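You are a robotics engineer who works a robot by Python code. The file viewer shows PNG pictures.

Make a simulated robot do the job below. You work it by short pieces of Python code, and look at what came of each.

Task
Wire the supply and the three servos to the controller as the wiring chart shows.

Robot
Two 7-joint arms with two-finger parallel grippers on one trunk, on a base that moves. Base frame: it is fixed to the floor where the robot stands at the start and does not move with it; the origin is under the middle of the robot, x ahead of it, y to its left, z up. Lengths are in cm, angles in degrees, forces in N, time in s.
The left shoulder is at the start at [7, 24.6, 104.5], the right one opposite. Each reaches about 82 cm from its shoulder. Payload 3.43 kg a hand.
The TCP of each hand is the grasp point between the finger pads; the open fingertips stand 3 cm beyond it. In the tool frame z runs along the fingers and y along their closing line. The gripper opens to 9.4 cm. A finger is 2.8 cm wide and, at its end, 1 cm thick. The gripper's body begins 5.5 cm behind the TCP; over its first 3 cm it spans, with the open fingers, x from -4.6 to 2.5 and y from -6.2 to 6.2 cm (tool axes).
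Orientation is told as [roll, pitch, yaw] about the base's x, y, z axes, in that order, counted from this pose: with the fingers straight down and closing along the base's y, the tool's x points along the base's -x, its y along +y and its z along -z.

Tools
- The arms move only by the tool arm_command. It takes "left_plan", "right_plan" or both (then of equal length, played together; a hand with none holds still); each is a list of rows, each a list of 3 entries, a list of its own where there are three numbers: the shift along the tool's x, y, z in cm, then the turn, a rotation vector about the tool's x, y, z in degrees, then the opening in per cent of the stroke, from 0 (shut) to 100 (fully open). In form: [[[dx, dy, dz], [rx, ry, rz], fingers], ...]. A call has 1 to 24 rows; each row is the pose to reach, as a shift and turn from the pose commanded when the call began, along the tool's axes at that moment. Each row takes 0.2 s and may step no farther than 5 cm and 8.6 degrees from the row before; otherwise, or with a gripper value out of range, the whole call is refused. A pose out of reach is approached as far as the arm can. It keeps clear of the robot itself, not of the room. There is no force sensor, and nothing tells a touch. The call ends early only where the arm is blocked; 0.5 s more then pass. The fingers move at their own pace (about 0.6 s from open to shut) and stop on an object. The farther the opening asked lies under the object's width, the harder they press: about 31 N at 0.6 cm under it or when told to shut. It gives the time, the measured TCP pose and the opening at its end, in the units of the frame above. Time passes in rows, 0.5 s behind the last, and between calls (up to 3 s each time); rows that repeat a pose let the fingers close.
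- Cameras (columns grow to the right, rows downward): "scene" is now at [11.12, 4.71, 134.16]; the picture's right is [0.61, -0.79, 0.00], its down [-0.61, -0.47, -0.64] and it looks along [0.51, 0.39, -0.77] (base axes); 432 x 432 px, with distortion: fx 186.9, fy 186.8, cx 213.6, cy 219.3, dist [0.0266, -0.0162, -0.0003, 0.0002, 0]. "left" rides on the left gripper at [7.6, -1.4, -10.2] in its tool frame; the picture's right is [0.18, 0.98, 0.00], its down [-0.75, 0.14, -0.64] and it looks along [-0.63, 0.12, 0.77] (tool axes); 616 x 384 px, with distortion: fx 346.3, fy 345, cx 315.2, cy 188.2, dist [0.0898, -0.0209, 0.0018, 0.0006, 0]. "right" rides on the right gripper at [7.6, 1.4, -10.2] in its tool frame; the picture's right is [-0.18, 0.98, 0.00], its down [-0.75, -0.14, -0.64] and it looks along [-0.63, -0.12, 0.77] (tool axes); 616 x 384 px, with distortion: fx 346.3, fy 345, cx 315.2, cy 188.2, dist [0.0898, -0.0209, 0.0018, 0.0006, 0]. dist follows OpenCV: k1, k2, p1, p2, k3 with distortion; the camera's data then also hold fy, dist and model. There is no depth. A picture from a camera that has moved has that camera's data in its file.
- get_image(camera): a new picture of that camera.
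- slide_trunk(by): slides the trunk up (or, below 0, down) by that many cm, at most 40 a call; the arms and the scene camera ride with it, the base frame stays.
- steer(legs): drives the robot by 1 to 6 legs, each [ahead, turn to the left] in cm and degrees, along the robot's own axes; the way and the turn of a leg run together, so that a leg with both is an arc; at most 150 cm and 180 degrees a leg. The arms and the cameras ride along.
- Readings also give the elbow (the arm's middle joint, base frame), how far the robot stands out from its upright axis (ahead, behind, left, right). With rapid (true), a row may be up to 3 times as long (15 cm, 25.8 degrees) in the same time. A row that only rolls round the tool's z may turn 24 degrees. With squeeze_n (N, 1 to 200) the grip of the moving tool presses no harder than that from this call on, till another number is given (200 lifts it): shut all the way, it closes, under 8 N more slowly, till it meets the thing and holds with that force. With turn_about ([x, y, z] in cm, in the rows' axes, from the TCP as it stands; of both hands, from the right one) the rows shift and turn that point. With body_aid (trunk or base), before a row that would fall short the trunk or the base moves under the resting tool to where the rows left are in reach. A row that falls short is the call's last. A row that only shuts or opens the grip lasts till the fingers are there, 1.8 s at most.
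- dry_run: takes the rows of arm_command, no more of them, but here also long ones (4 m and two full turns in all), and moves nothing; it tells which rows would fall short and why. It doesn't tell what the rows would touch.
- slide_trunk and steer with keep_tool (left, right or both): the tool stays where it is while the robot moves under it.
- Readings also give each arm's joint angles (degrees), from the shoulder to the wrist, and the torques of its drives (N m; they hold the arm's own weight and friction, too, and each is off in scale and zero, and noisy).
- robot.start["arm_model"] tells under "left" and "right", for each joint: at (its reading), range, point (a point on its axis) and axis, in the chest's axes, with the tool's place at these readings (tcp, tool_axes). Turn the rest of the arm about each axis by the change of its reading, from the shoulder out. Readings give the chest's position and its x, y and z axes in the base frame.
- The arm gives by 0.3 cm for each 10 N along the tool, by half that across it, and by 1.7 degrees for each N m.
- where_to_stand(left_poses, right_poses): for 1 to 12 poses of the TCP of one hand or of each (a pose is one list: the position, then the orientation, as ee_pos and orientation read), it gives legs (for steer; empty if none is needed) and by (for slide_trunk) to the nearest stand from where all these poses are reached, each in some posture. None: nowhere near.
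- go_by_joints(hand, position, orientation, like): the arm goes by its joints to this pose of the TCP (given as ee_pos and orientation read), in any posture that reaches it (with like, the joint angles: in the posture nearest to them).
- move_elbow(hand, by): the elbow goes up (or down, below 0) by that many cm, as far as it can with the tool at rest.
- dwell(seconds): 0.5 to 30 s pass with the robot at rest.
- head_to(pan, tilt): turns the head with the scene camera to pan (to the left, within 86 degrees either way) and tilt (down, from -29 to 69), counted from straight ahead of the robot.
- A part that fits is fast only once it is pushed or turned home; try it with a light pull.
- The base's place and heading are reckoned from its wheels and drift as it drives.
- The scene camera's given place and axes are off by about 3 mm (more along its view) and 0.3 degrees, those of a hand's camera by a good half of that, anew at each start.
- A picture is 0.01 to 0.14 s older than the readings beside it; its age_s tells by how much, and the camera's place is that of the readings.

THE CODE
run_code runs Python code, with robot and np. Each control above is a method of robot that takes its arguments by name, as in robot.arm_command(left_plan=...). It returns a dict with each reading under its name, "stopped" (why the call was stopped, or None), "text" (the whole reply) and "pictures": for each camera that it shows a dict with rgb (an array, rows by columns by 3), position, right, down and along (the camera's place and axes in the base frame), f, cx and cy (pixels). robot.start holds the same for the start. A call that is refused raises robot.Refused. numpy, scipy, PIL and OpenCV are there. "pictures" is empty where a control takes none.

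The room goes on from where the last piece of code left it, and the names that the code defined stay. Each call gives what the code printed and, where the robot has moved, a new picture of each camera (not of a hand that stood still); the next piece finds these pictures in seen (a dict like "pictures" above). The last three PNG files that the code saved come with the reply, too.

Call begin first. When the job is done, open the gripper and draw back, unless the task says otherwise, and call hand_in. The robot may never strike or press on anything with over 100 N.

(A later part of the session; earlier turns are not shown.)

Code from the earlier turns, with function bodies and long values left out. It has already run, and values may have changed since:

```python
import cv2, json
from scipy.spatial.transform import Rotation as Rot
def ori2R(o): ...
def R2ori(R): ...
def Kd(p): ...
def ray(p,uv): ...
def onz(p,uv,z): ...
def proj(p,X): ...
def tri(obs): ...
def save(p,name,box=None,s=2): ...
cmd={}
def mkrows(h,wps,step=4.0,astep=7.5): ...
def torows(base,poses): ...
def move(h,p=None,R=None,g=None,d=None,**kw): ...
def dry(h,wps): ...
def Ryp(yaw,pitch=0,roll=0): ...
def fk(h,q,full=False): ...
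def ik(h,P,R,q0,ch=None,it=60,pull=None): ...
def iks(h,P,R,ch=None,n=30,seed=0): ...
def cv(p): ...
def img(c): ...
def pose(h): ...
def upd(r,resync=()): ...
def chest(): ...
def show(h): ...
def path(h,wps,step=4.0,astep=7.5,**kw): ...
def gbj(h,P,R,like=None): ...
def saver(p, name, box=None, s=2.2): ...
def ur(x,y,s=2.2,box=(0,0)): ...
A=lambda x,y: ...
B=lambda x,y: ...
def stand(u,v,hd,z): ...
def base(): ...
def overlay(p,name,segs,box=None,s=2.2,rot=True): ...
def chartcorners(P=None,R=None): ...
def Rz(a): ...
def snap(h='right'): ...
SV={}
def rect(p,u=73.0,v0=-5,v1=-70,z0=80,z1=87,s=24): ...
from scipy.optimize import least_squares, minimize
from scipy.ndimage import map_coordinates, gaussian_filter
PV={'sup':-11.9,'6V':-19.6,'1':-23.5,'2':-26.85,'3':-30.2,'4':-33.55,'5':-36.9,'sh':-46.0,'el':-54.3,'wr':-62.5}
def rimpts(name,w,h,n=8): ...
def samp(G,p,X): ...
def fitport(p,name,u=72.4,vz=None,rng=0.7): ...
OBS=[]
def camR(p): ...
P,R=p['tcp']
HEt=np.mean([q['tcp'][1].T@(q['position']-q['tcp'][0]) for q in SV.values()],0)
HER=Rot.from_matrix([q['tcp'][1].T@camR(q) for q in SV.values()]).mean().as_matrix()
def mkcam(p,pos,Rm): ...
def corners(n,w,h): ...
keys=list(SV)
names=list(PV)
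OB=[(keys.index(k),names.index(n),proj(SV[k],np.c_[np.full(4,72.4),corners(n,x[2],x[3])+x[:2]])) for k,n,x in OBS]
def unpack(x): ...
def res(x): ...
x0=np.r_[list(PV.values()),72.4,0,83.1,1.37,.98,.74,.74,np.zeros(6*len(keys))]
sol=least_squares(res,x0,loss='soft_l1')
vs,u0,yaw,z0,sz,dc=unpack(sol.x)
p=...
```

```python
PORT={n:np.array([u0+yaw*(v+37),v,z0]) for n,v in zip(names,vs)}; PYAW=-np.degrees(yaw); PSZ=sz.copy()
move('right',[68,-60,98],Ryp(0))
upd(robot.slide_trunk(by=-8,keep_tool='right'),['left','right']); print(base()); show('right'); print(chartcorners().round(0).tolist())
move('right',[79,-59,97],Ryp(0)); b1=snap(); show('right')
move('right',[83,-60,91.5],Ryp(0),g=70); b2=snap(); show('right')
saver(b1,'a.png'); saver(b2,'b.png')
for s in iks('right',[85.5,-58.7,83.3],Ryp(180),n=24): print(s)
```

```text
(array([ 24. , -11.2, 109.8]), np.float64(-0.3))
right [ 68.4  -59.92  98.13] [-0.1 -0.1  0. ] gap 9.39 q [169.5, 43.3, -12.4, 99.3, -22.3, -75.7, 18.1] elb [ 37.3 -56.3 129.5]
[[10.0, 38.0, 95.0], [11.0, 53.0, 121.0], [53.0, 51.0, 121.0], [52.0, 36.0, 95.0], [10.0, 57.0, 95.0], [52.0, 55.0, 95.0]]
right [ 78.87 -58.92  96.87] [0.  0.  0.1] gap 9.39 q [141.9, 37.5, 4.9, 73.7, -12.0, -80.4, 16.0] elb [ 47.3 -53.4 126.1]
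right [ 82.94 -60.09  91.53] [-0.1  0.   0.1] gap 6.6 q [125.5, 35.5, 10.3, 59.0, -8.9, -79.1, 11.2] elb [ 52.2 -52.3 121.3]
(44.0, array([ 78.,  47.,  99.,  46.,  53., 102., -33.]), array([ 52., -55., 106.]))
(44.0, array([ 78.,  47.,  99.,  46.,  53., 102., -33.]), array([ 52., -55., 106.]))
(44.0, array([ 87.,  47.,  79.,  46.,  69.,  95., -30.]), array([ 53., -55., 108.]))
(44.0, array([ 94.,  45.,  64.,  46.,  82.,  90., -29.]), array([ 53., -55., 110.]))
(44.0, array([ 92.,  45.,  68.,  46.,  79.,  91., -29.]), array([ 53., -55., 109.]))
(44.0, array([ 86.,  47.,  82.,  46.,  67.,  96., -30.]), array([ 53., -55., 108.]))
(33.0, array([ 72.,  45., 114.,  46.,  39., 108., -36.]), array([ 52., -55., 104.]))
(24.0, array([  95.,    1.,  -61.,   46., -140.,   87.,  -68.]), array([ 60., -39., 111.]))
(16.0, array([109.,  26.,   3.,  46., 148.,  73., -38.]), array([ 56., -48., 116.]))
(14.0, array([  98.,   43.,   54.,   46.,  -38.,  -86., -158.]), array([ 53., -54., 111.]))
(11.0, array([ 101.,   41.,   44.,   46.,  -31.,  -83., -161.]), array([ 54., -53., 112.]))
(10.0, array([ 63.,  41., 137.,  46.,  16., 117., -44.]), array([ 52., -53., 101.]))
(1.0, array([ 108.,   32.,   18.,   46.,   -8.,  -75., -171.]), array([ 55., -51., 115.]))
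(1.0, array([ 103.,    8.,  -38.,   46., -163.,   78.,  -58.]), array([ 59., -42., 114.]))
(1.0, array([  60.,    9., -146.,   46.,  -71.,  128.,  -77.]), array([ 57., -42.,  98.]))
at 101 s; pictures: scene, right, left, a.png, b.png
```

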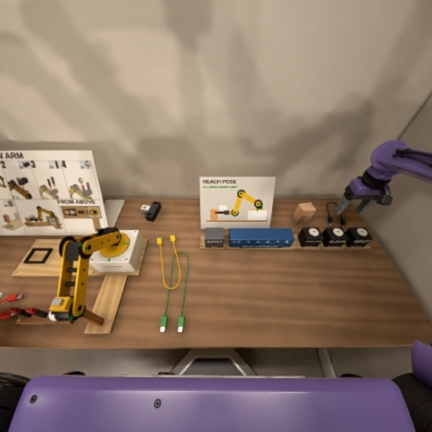

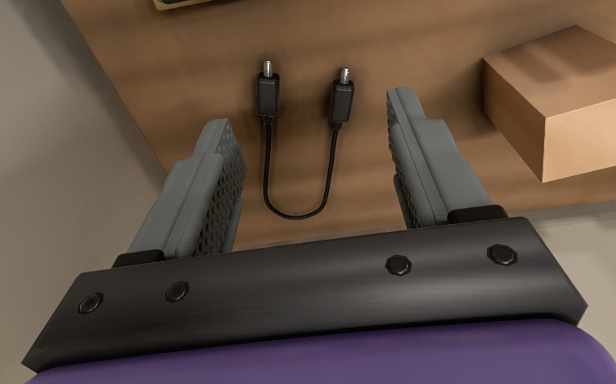

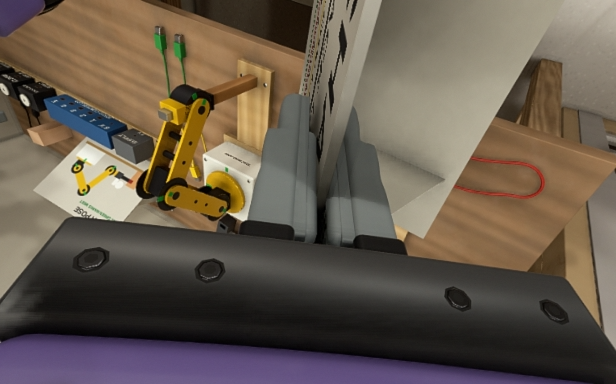

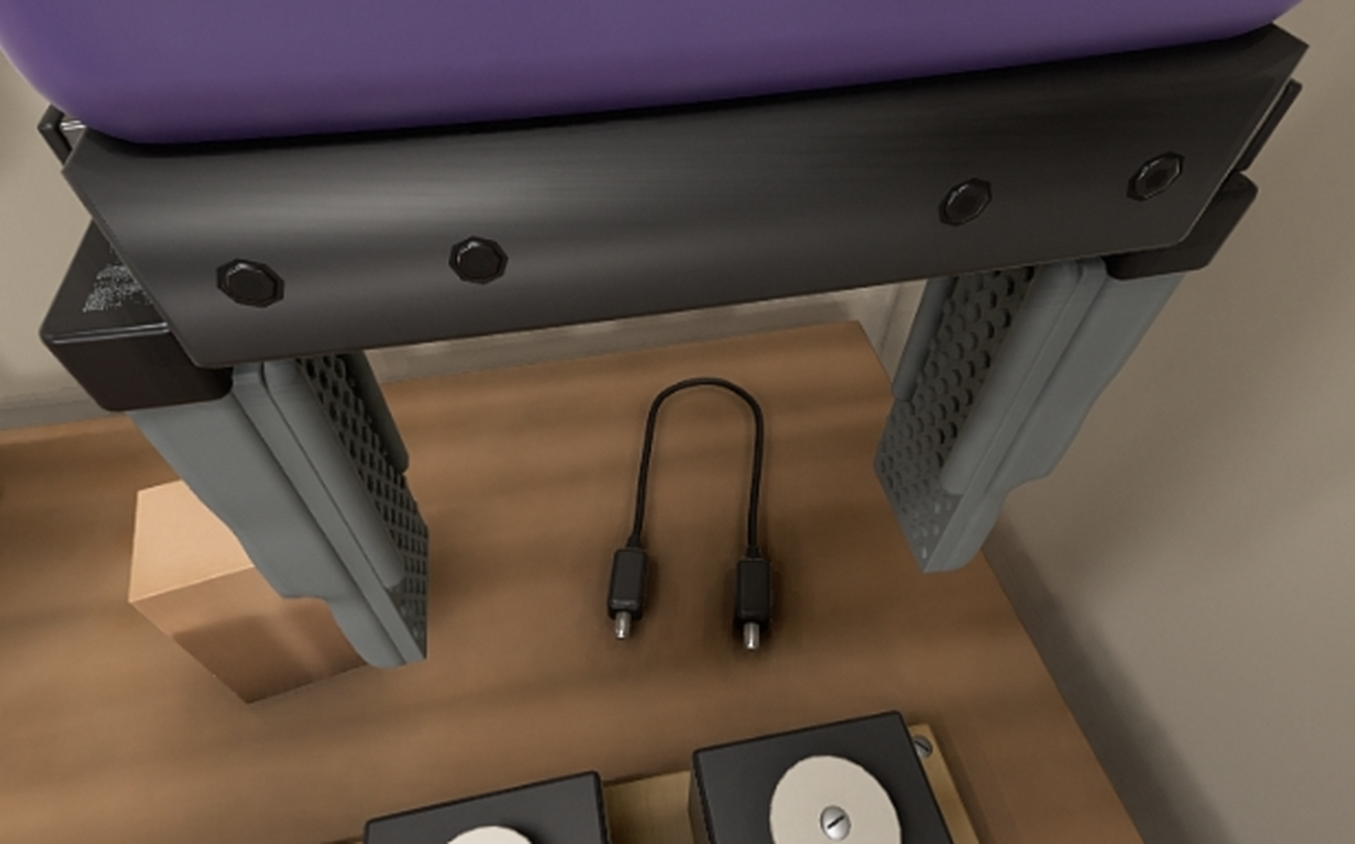

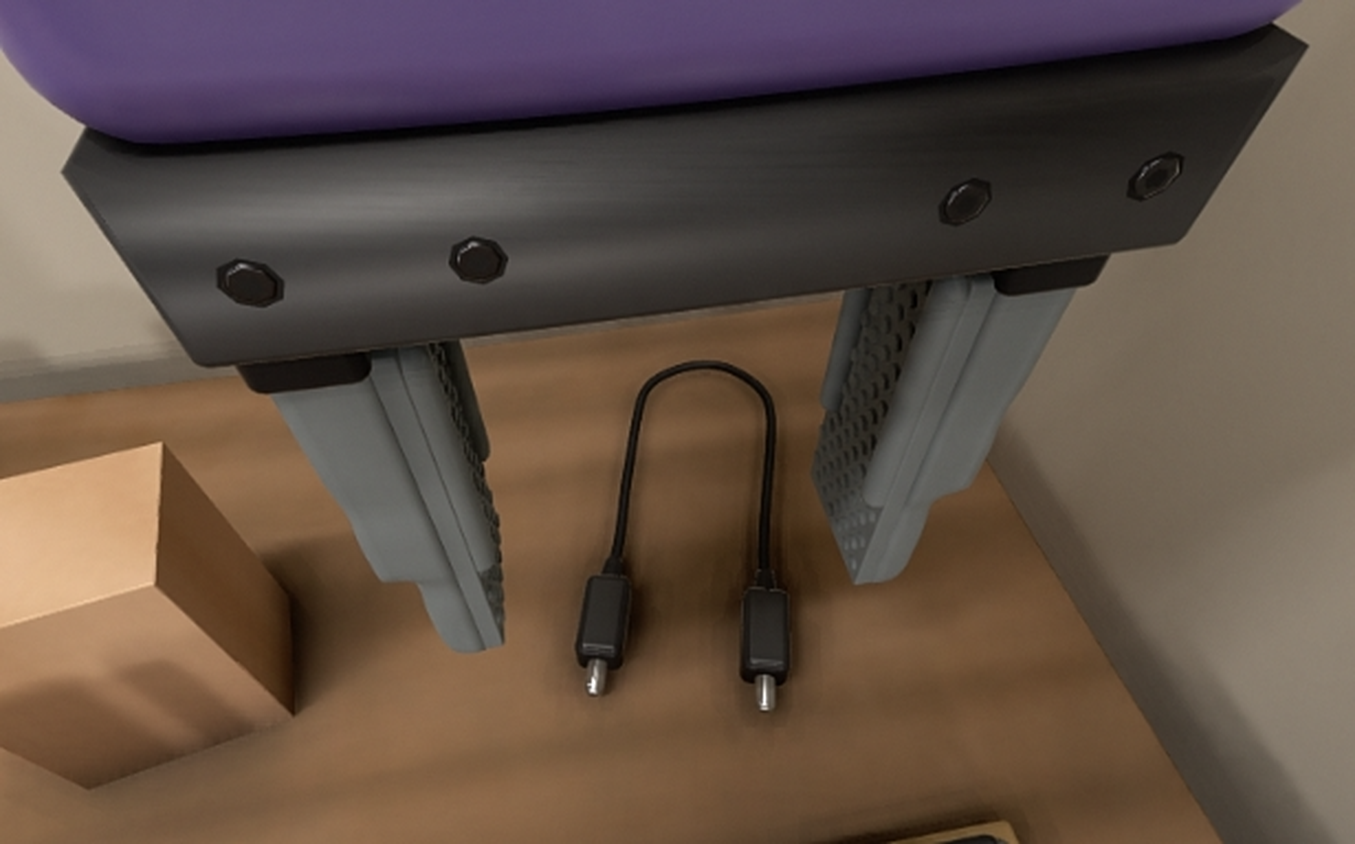

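```python
for n,uv in [('Ltip',(594,692)),('Lfront',(599,655)),('Lrear',(610,575)),('Rtip',(766,708)),('Rfront',(765,672)),('Rrear',(765,590))]:
    print(n,onz(b2,ur(*uv),80.7 if 'tip' in n else 81.3).round(2))
print('block', onz(b2,ur(294,714),80).round(1),onz(b2,ur(88,789),80).round(1),onz(b2,ur(290,600),80).round(1))
for z in (86,87,88,89): print(z,onz(b2,ur(155,585),z).round(1),onz(b2,ur(161,443),z).round(1))
saver(b2,'a.png',(240,240,380,335),10)
print('servo back', onz(b1,ur(900,712),86).round(1), onz(b1,ur(925,724),80.8).round(1))
```

```text
Ltip [ 83.56 -58.36  80.7 ]
Lfront [ 84.33 -58.63  81.3 ]
Lrear [ 86.75 -59.28  81.3 ]
Rtip [ 82.28 -62.94  80.7 ]
Rfront [ 83.02 -63.06  81.3 ]
Rrear [ 85.43 -63.74  81.3 ]
block [ 84.8 -50.1  80. ] [ 83.9 -45.4  80. ] [ 88.5 -49.6  80. ]
86 [ 85.8 -49.2  86. ] [ 90.1 -48.4  86. ]
87 [ 85.1 -49.8  87. ] [ 89.2 -49.   87. ]
88 [ 84.5 -50.4  88. ] [ 88.2 -49.7  88. ]
89 [ 83.8 -51.   89. ] [ 87.3 -50.3  89. ]
servo back [ 77.6 -65.4  86. ] [ 78.6 -67.9  80.8]
at 101 s; pictures: a.png
```

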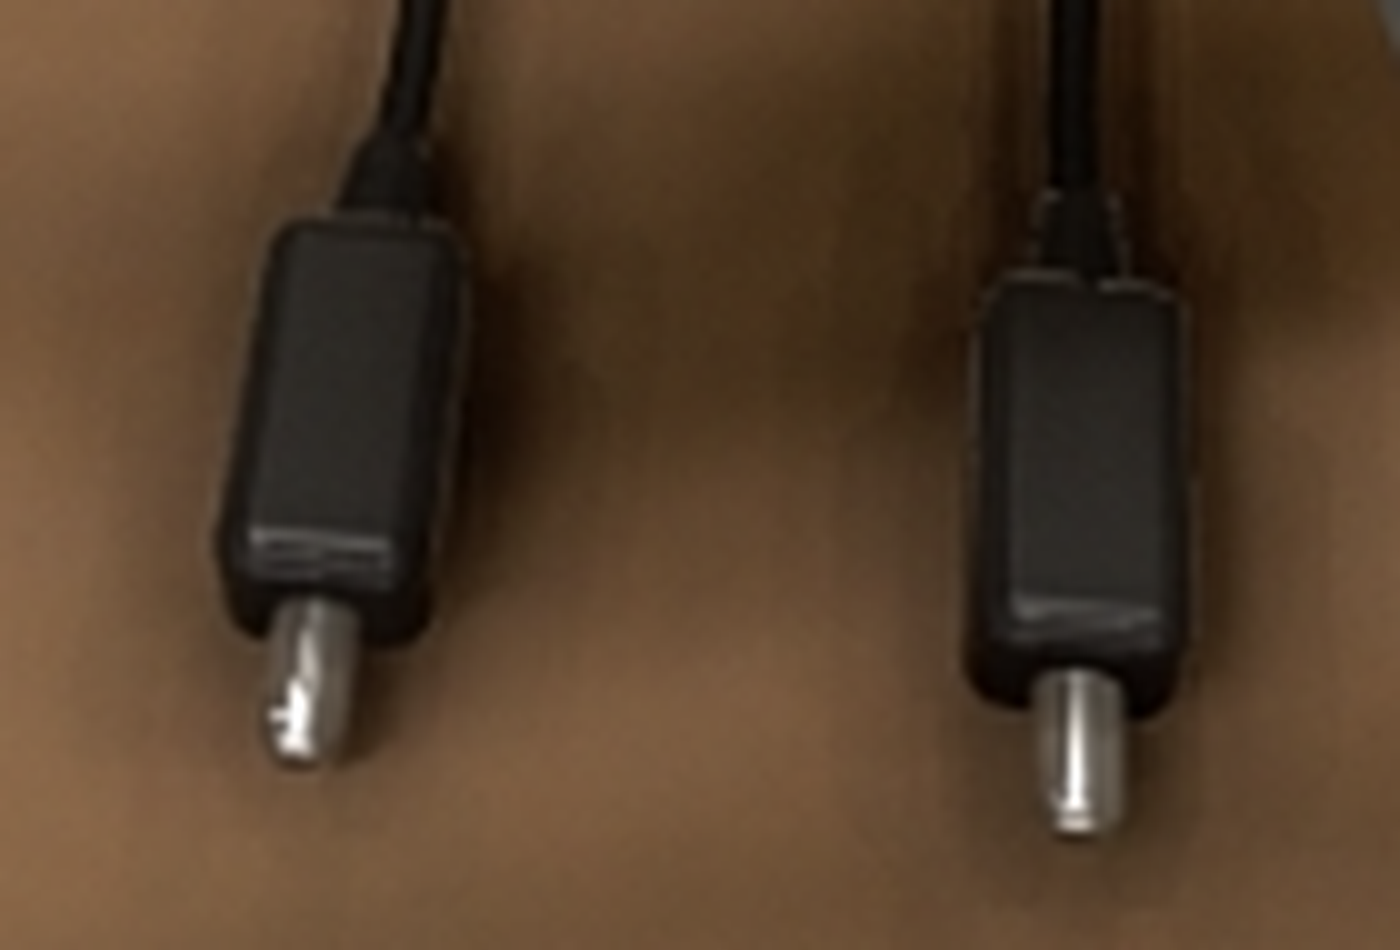

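```python
def fwd(yaw): return np.array([np.cos(np.radians(yaw)),np.sin(np.radians(yaw)),0])
def G(gap): return gap/9.4*100
move('right',[80,-55,96],Ryp(0),g=G(3.2))
wp=[([80,-55,96],Ryp(80),G(3.2)),([82,-56,95],Ryp(165),G(3.2)),([86,-59,90],Ryp(165),G(3.2)),([86,-59,83.3],Ryp(165),G(3.2))]
t=dry('right',wp); print(t)
if 'every row' in t:
    path('right',wp[:3]); show('right'); b3=snap(); saver(b3,'a.png')
```

```text
every row is in reach
right [ 85.93 -58.95  89.75] [-1.000e-01 -3.000e-01  1.651e+02] gap 3.19 q [107.3, 42.2, 47.2, 46.5, -30.9, -93.2, -141.4] elb [ 53.3 -54.  114.4]
at 108 s; pictures: scene, right, a.png
```

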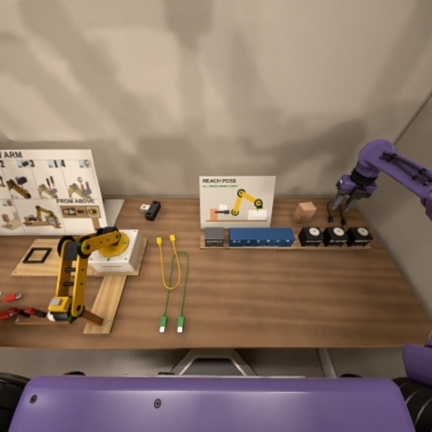

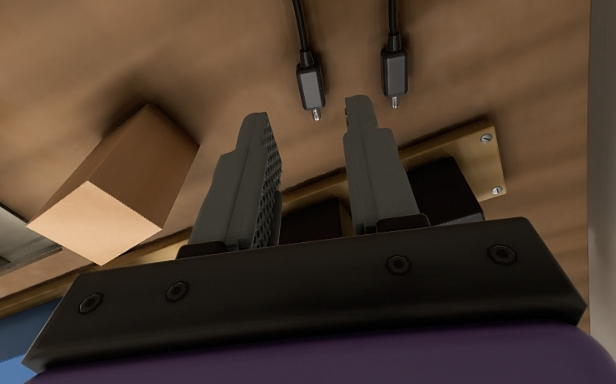

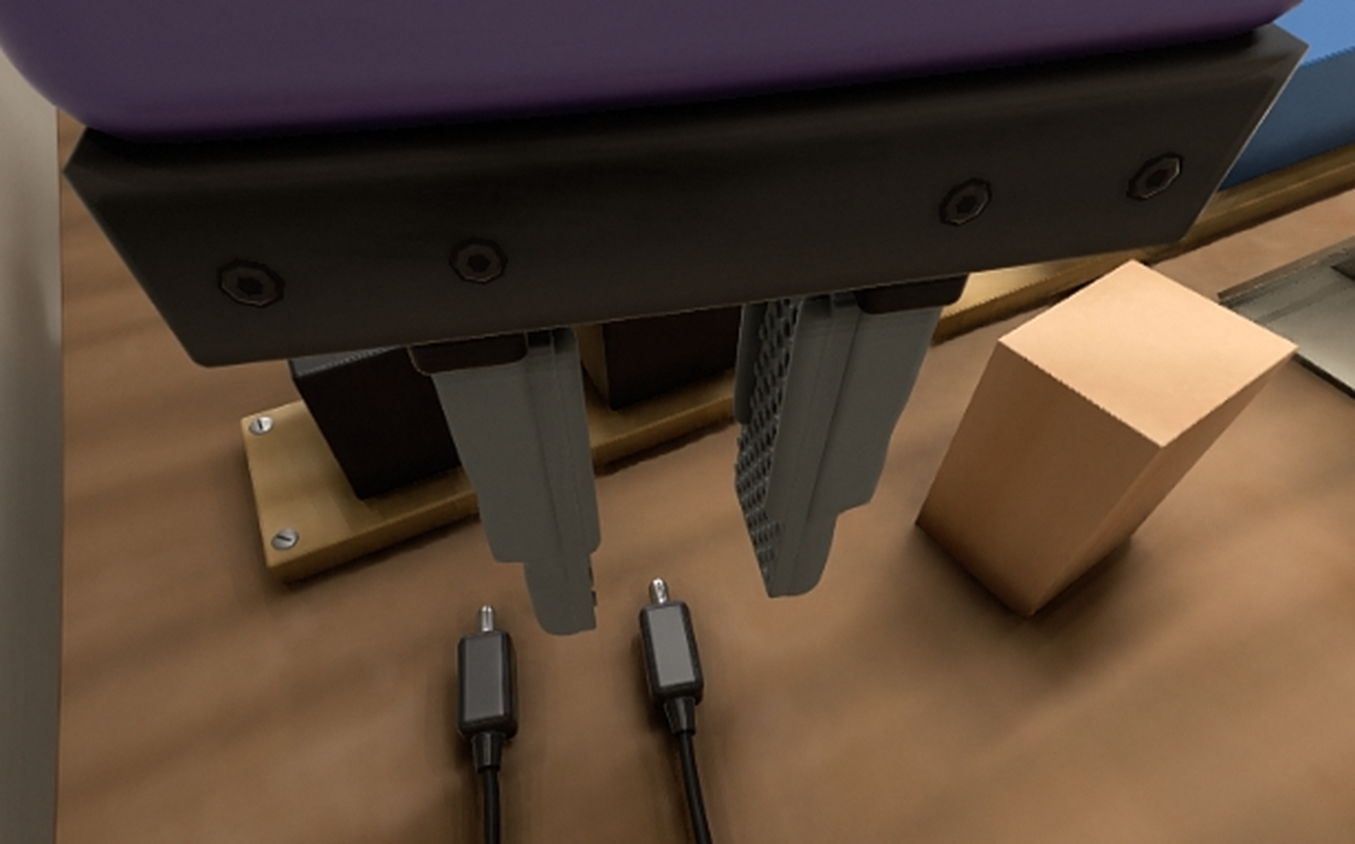

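```python
TC=mkcam(b3,HEt,HER)   # camera in the tool frame
for gap,pts in [(9.39,[(426,659),(924,571),(427,532),(874,466)]),(6.6,[(503,643),(856,583),(811,470)]),(3.19,[(595,628),(769,596),(736,478)])]:
    print(gap,[onz(TC,ur(*q),3).round(2).tolist() for q in pts])
saver(b3,'a.png',(200,200,400,345),7)
```

```text
9.39 [[1.22, 4.54, 3.0], [1.2, -4.92, 3.0], [-1.49, 4.57, 3.0], [-1.41, -4.91, 3.0]]
6.6 [[1.19, 3.19, 3.0], [1.21, -3.54, 3.0], [-1.55, -3.55, 3.0]]
3.19 [[1.22, 1.52, 3.0], [1.18, -1.82, 3.0], [-1.64, -1.9, 3.0]]
at 108 s; pictures: a.png
```

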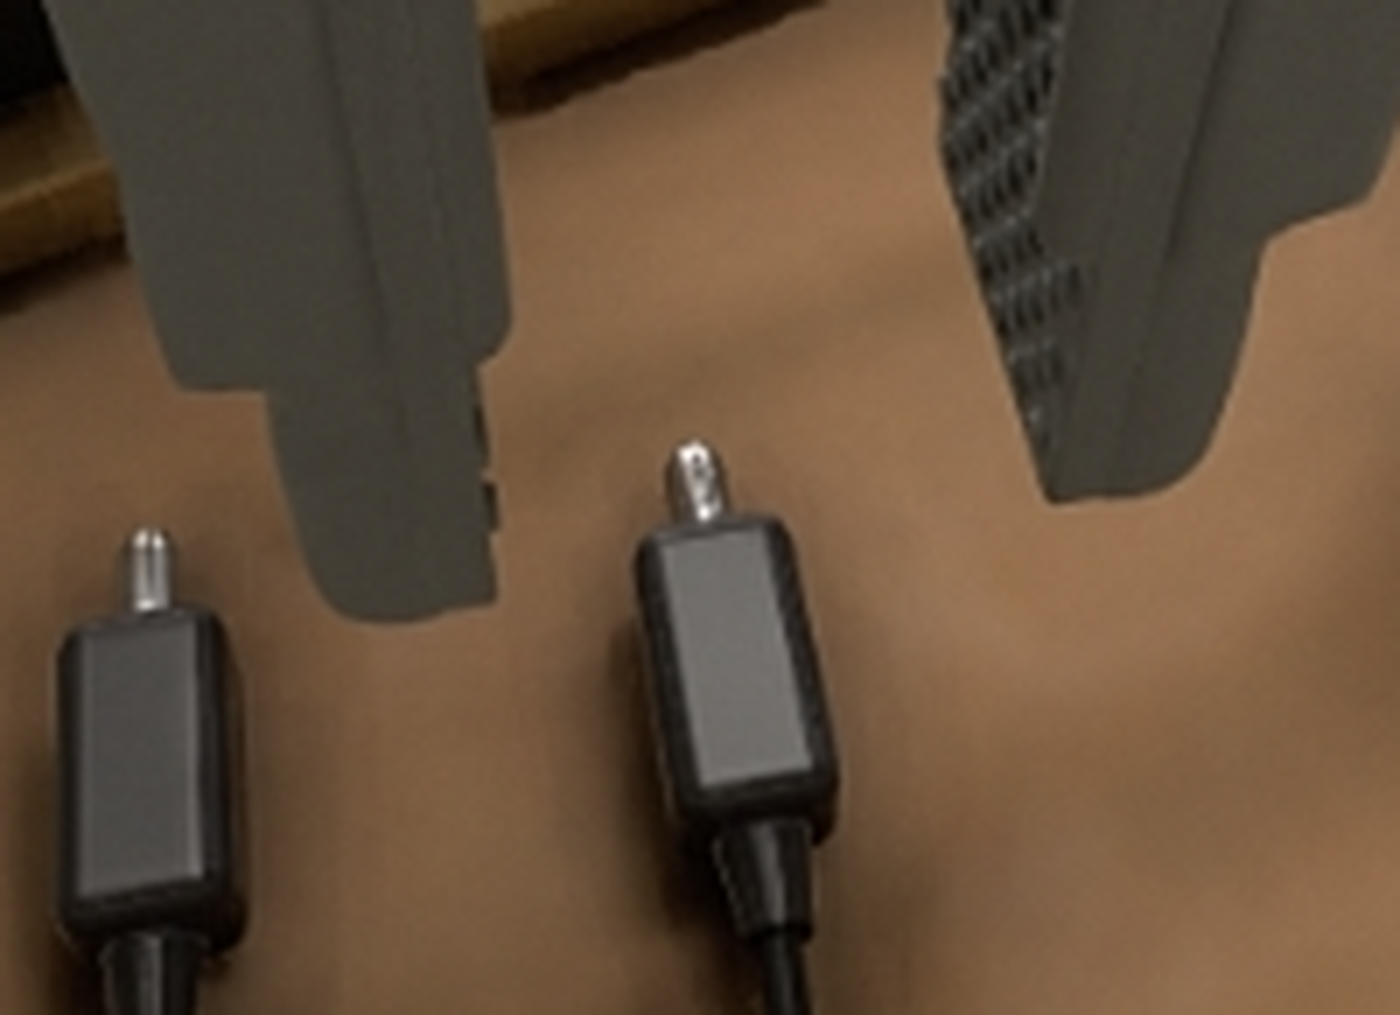

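```python
A=lambda x,y: ur(x,y,7,(200,200)); B=lambda x,y: ur(x,y,10,(240,240))
X=[]
for a,b in [((655,538),(392,543)),((765,524),(252,530)),((702,786),(432,243)),((813,769),(290,232)),((692,438),(297,765)),
 ((82,630),(1160,608)),((196,620),(1012,597)),((80,895),(1155,305)),((200,878),(1015,297))]:
    x,e=tri([(b3,A(*a)),(b2,B(*b))]); X.append(x); print(x.round(2),e,onz(b3,A(*a),81.35).round(2))
print(tri([(b3,ur(285,540)),(b1,ur(922,746))]))
print(onz(b3,A(692,438),80.7))
```

```text
[ 84.39 -58.82  81.66] [array([ 4.3, -1. ]), array([4.2, 0.4])] [ 84.29 -58.51  81.35]
[ 84.65 -57.97  81.63] [array([ 4.7, -1.1]), array([4.6, 0.5])] [ 84.57 -57.62  81.35]
[ 86.38 -59.36  81.61] [array([ 4.8, -1.1]), array([4. , 0.4])] [ 86.34 -59.06  81.35]
[ 86.64 -58.5   81.59] [array([ 4.1, -1. ]), array([3.5, 0.4])] [ 86.6  -58.22  81.35]
[ 83.39 -58.05  81.08] [array([ 4.6, -1.1]), array([4.8, 0.5])] [ 83.58 -57.82  81.35]
[ 83.11 -63.26  81.72] [array([ 5. , -0.7]), array([ 4.6, -0.1])] [ 82.98 -63.01  81.35]
[ 83.37 -62.42  81.61] [array([ 5. , -0.8]), array([4.5, 0. ])] [ 83.31 -62.16  81.35]
[ 85.07 -63.83  81.62] [array([ 5.2, -0.9]), array([ 4.1, -0.2])] [ 85.03 -63.6   81.35]
[ 85.33 -63.    81.55] [array([ 4.9, -0.9]), array([ 3.9, -0.1])] [ 85.31 -62.76  81.35]
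(array([ 77.85081891, -66.96989869,  81.42761028]), [array([ 6.1, -0.4]), array([ 4.7, -0.6])])
[ 83.24730129 -57.67067508  80.7       ]
at 108 s; pictures: none, as the robot has not moved
```

```python
DHE=np.array([0.12,0.19,0])
def fixcam(p):
    if not p.get('fixed'):
        p['position']=p['position']+p['tcp'][1]@DHE; p['fixed']=True
    return p
def snap(h='right'):
    r=robot.get_image(camera=h); p=cv(r['pictures'][h])
    if h+'_ee_pos' in r: upd(r)
    p['tcp']=pose(h); p['cmd']=cmd[h]; return fixcam(p) if h=='right' else p
for p in (b1,b2,b3): fixcam(p)
for n in PORT: PORT[n]=PORT[n]+[-0.12,0.19,0]
TC=mkcam(b3,HEt+DHE,HER)
X=[tri([(b3,A(*a)),(b2,B(*b))])[0] for a,b in [((655,538),(392,543)),((765,524),(252,530)),((702,786),(432,243)),((813,769),(290,232)),((692,438),(297,765))]]
print(np.round(X,2))
f=(X[0]+X[1])/2; r_=(X[2]+X[3])/2; yw=np.degrees(np.arctan2(*(f-r_)[[1,0]])); print(yw)
face=f+0.2*fwd(yw)
def goto(P,R,n=2,h='right',**kw):
    # move so that the read pose equals P,R (mends the drift of the commanded pose)
    P=np.array(P,float); off=cmd[h][0]-pose(h)[0]
    move(h,P+off,R,**kw)
    for i in range(n-1):
        e=P-pose(h)[0]
        if np.abs(e).max()>0.15: move(h,d=e*0.8)
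Pg=face-1.85*fwd(yw); Pg[2]=85.5; Rg=Ryp(yw)
goto(Pg,Rg); show('right'); b4=snap(); print(Pg)
overlay(b4,'a.png',[[x] for x in X],(200,150,400,320),6)
```

```text
[[ 84.35 -58.8   81.37]
 [ 84.62 -57.94  81.34]
 [ 86.38 -59.35  81.31]
 [ 86.63 -58.47  81.29]
 [ 83.34 -58.02  80.78]]
165.03870515096472
right [ 86.15 -58.91  85.51] [ 1.000e-01 -3.000e-01  1.649e+02] gap 3.19 q [101.8, 40.7, 47.0, 43.6, -31.5, -87.9, -144.9] elb [ 54.2 -53.3 112.2]
[ 86.07716532 -58.79718905  85.5       ]
at 109 s; pictures: scene, right, a.png
```

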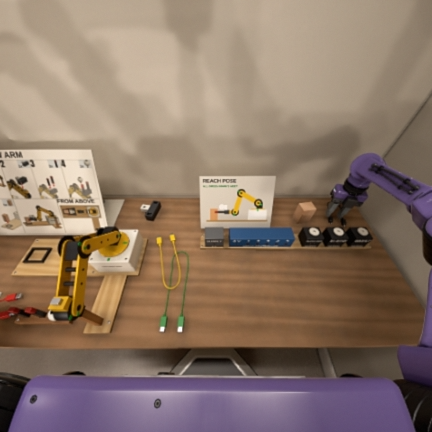

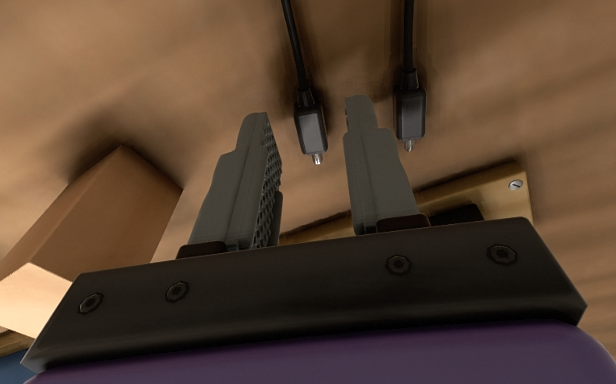

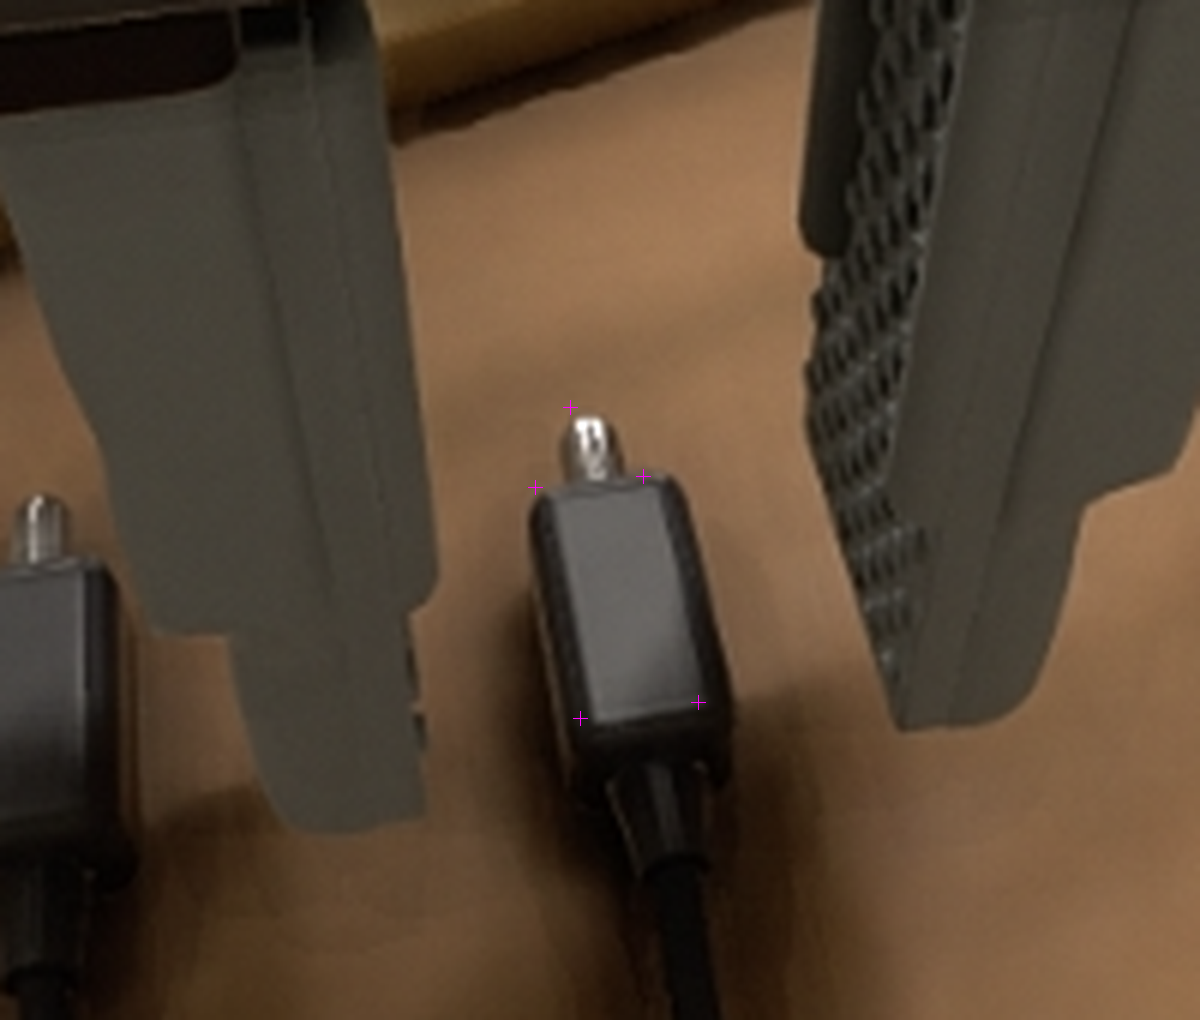

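```python
def descend(ztar,n=4,h='right'):
    offs=[pose(h)[0]-cmd[h][0]]; pics=[]
    for i in range(n):
        zc=ztar-np.mean(offs,0)[2]
        move(h,d=[0,0,(zc-cmd[h][0][2])/(n-i)]); offs.append(pose(h)[0]-cmd[h][0]); pics.append(snap(h))
    offs=np.array(offs); print('offs',offs.round(2).tolist())
    est=cmd[h][0]+offs.mean(0); print('est',est.round(2))
    return est,pics
est,pics=descend(83.25)
b5=pics[-1]
move('right',g=0); show('right'); b6=snap()
save(np.hstack([np.rot90(x['rgb'],2)[150:300,230:380] for x in (b5,b6)]),'a.png',s=5)
```

```text
offs [[0.01, -0.06, -0.24], [-0.01, -0.14, -0.26], [-0.02, -0.05, -0.13], [0.07, -0.18, -0.19], [0.03, -0.14, -0.08]]
est [ 86.16 -58.96  83.27]
right [ 86.18 -58.95  83.33] [ 1.00e-01 -2.00e-01  1.65e+02] gap 1.3 q [99.5, 40.2, 46.8, 43.1, -31.9, -85.1, -146.2] elb [ 54.5 -53.  111.2]
at 113 s; pictures: scene, right, a.png
```

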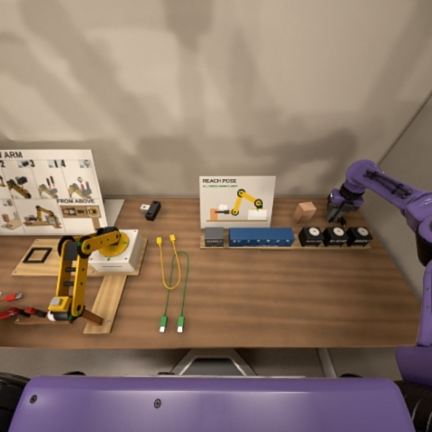

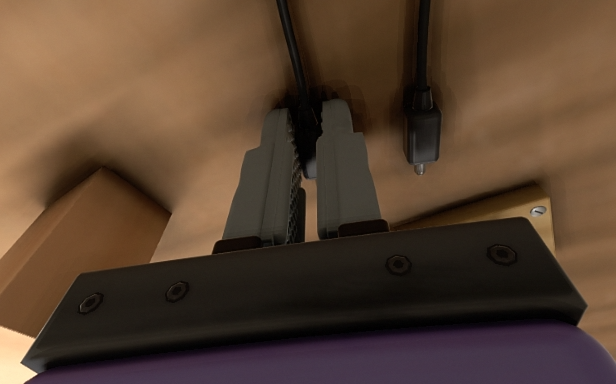

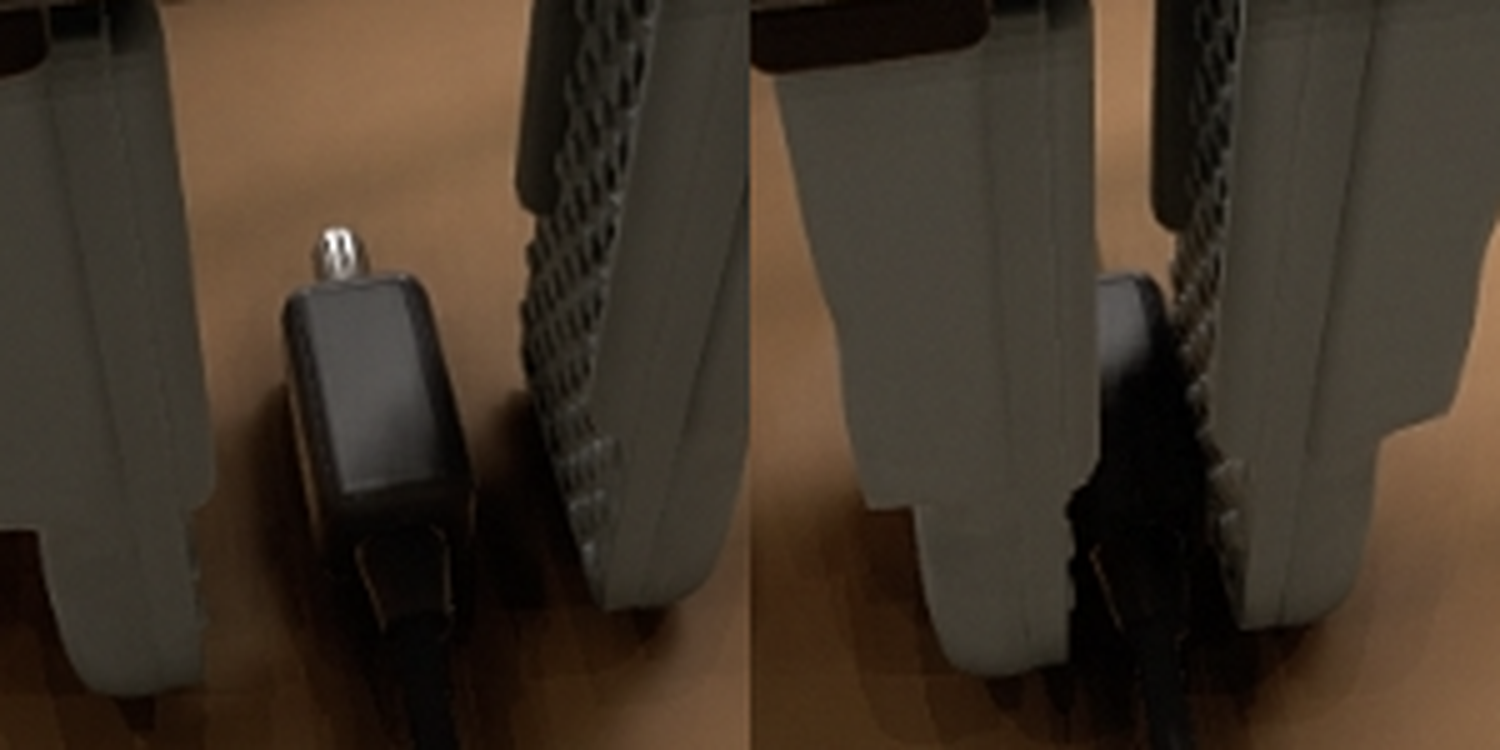

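```python
zt=83.29-80.70
tipT=onz(TC,ur(337,228,5,(230,150)),zt-0.19); print(tipT)
for q in [(312,290),(400,279),(343,490),(446,476)]: print(onz(TC,ur(*q,5,(230,150)),zt-0.65).round(2))
tipT=np.array([tipT[0],0,zt]); hold_ref=b6
move('right',d=[0,0,8],step=2)
upd(robot.slide_trunk(by=8),['left','right']); show('right')
wp=[([84,-60,108],Ryp(165),0),([81,-59,117],Ryp(165),0)]
t=dry('right',wp); print(t)
if 'every row' in t:
    path('right',wp,step=2); show('right')
    save(img('scene'),'a.png',(250,110,432,290),5)
```

```text
[-2.67662378 -0.1377388   2.4       ]
[-1.63  0.28  1.94]
[-1.61 -0.52  1.94]
[0.45 0.38 1.94]
[ 0.47 -0.47  1.94]
right [ 86.03 -59.26  99.45] [ 1.00e-01 -2.00e-01  1.65e+02] gap 1.3 q [107.9, 42.1, 48.5, 45.1, -30.6, -95.9, -140.9] elb [ 53.2 -53.9 123.1]
every row is in reach
right [ 81.03 -59.18 117.07] [  0.2   0.  165. ] gap 1.3 q [131.2, 47.1, 47.3, 54.6, -21.4, -120.7, -124.9] elb [ 48.3 -56.  130.6]
at 118 s; pictures: scene, right, left, a.png
```

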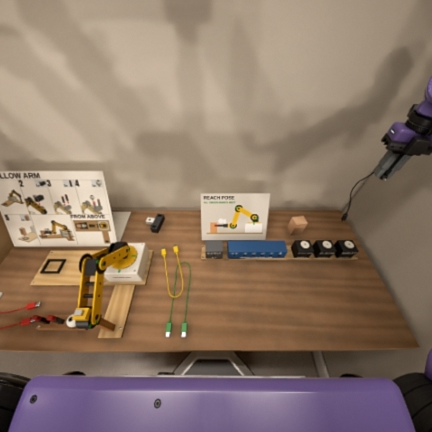

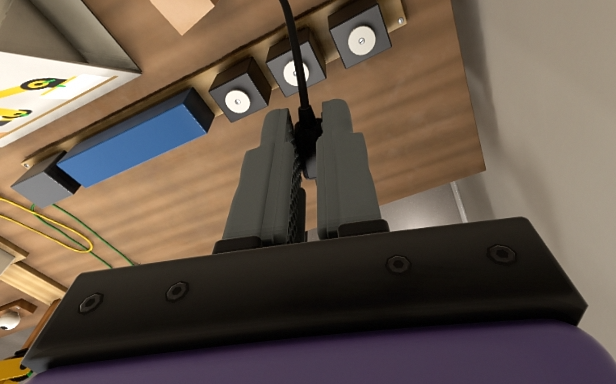

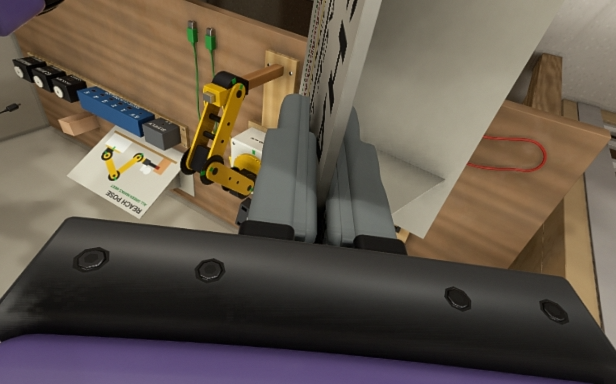

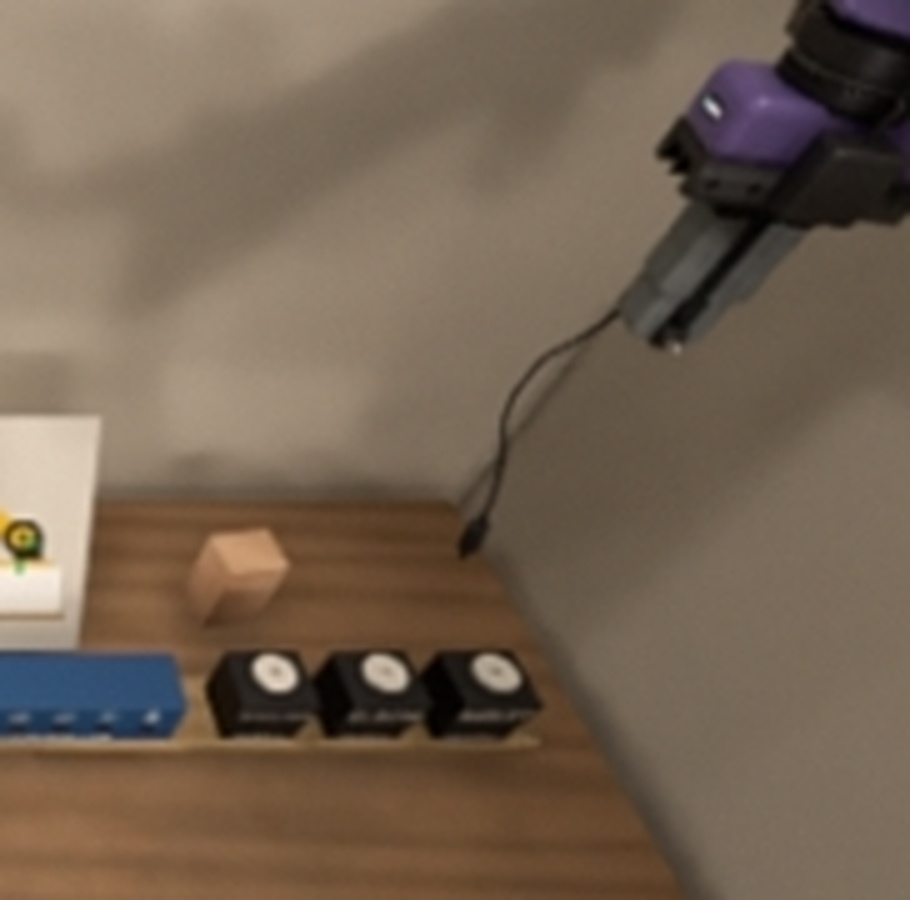

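```python
sc=cv(seen['scene']); lf=cv(seen['left'])
print(tri([(sc,(250+466/5,110+556/5)),(lf,(20,105))]))
wp=[([66,-48,118],Ryp(165),0),([62,-34,117],Ryp(80),0),([64,-18,114],Ryp(0),0)]
t=dry('right',wp); print(t)
if 'every row' in t:
    path('right',wp,step=2,astep=6); show('right'); robot.dwell(seconds=1.5)
    sc=img('scene'); lf=img('left'); save(sc,'a.png',(150,170,350,370),4.5); save(lf,'b.png',(0,0,300,230),4)
```

```text
(array([ 84.30801674, -62.86042776,  89.66446566]), [array([-0.3, -0.8]), array([ 0. , -1.1])])
every row is in reach
right [ 64.05 -17.85 113.97] [0.4 0.  0.2] gap 1.3 q [155.6, 19.5, 48.0, 110.5, -9.3, -82.0, 78.5] elb [ 44.  -43.5 142.5]
at 131 s; pictures: scene, right, a.png, b.png
```

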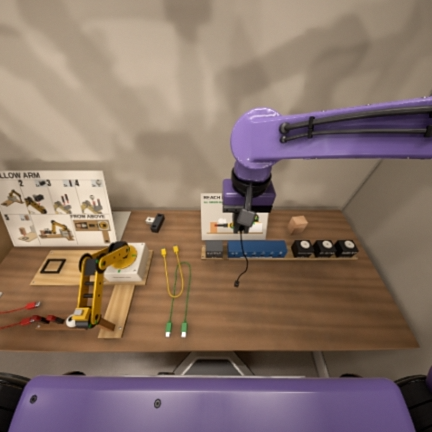

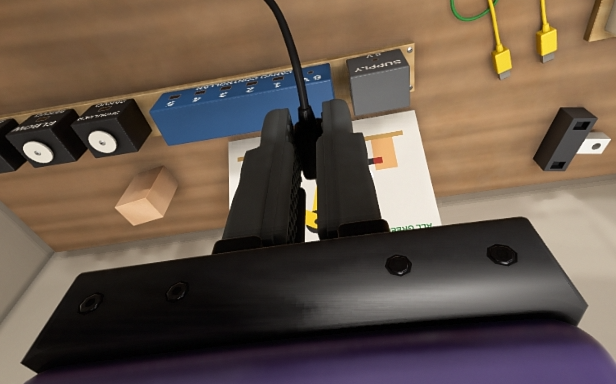

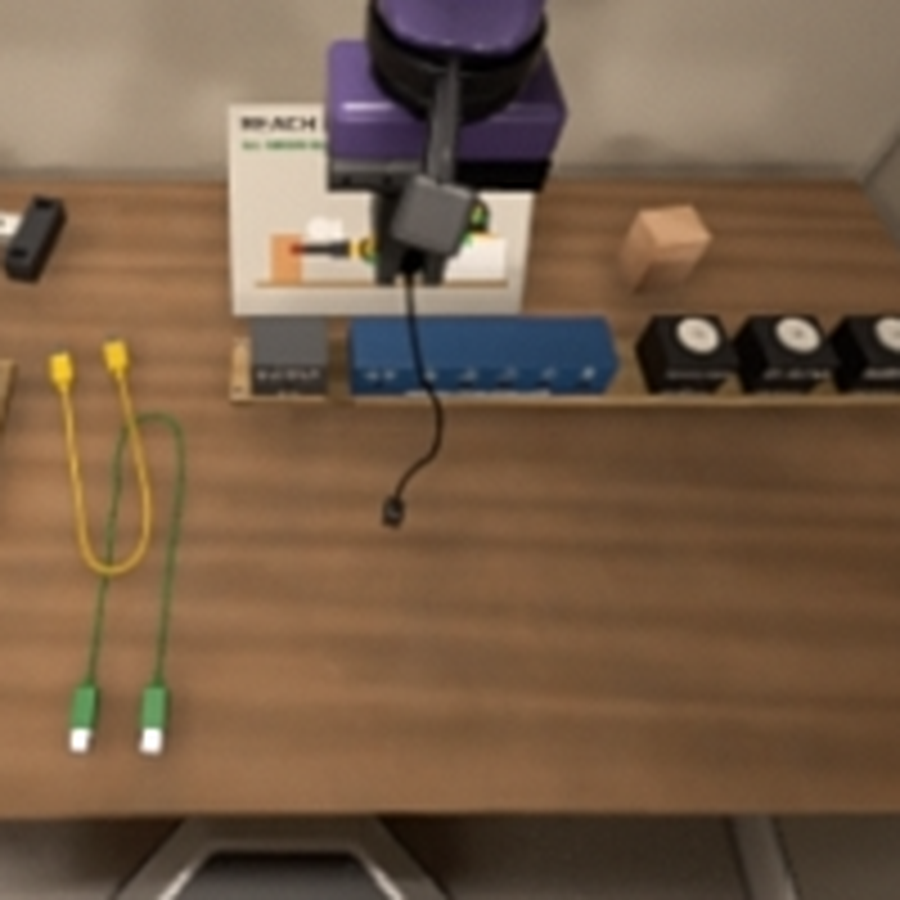

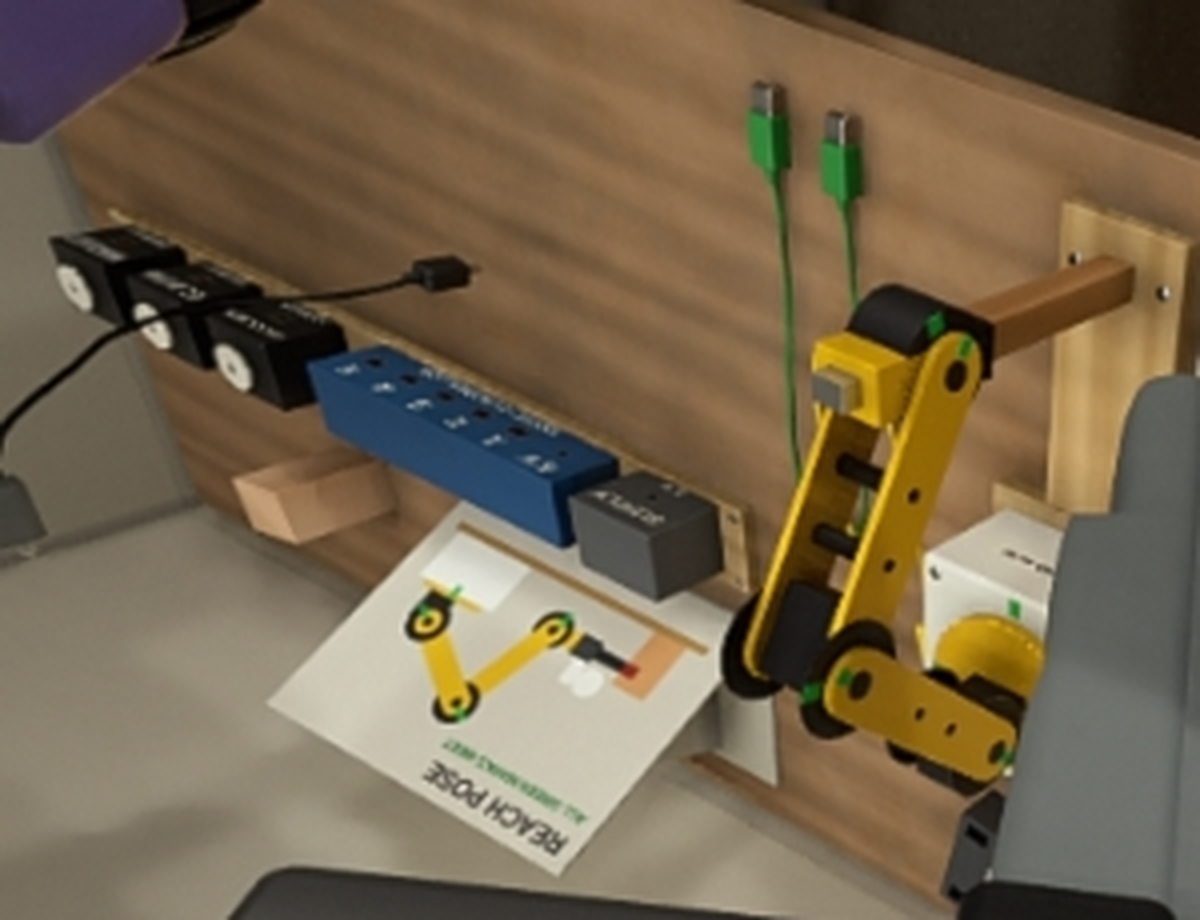

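```python
print(tri([(sc,(150+392/4.5,170+522/4.5)),(lf,(478/4,270/4))]))
path('right',[([62,-12.5,111],Ryp(0),0)],step=1.5); robot.dwell(seconds=0.5)
path('right',[([62,-13,107.5],Ryp(0),0),([63,-20,102],Ryp(0),0),([64,-27,93],Ryp(0),0),([65,-25,88],Ryp(0),0),([66,-21,86],Ryp(0),0)],step=1.5); show('right')
sc=img('scene'); save(sc,'a.png',(150,170,350,370),4.5); q1=snap(); saver(q1,'b.png')
```

```text
(array([ 59.30017309, -19.01039639,  86.73530091]), [array([-0.1, -0.3]), array([-0.1, -0.5])])
right [ 66.2  -20.8   86.05] [0.3 0.1 0.1] gap 1.3 q [125.1, 6.7, 29.9, 111.3, -48.4, -38.1, 76.1] elb [ 56.2 -37.8 132.3]
at 142 s; pictures: scene, right, a.png, b.png
```

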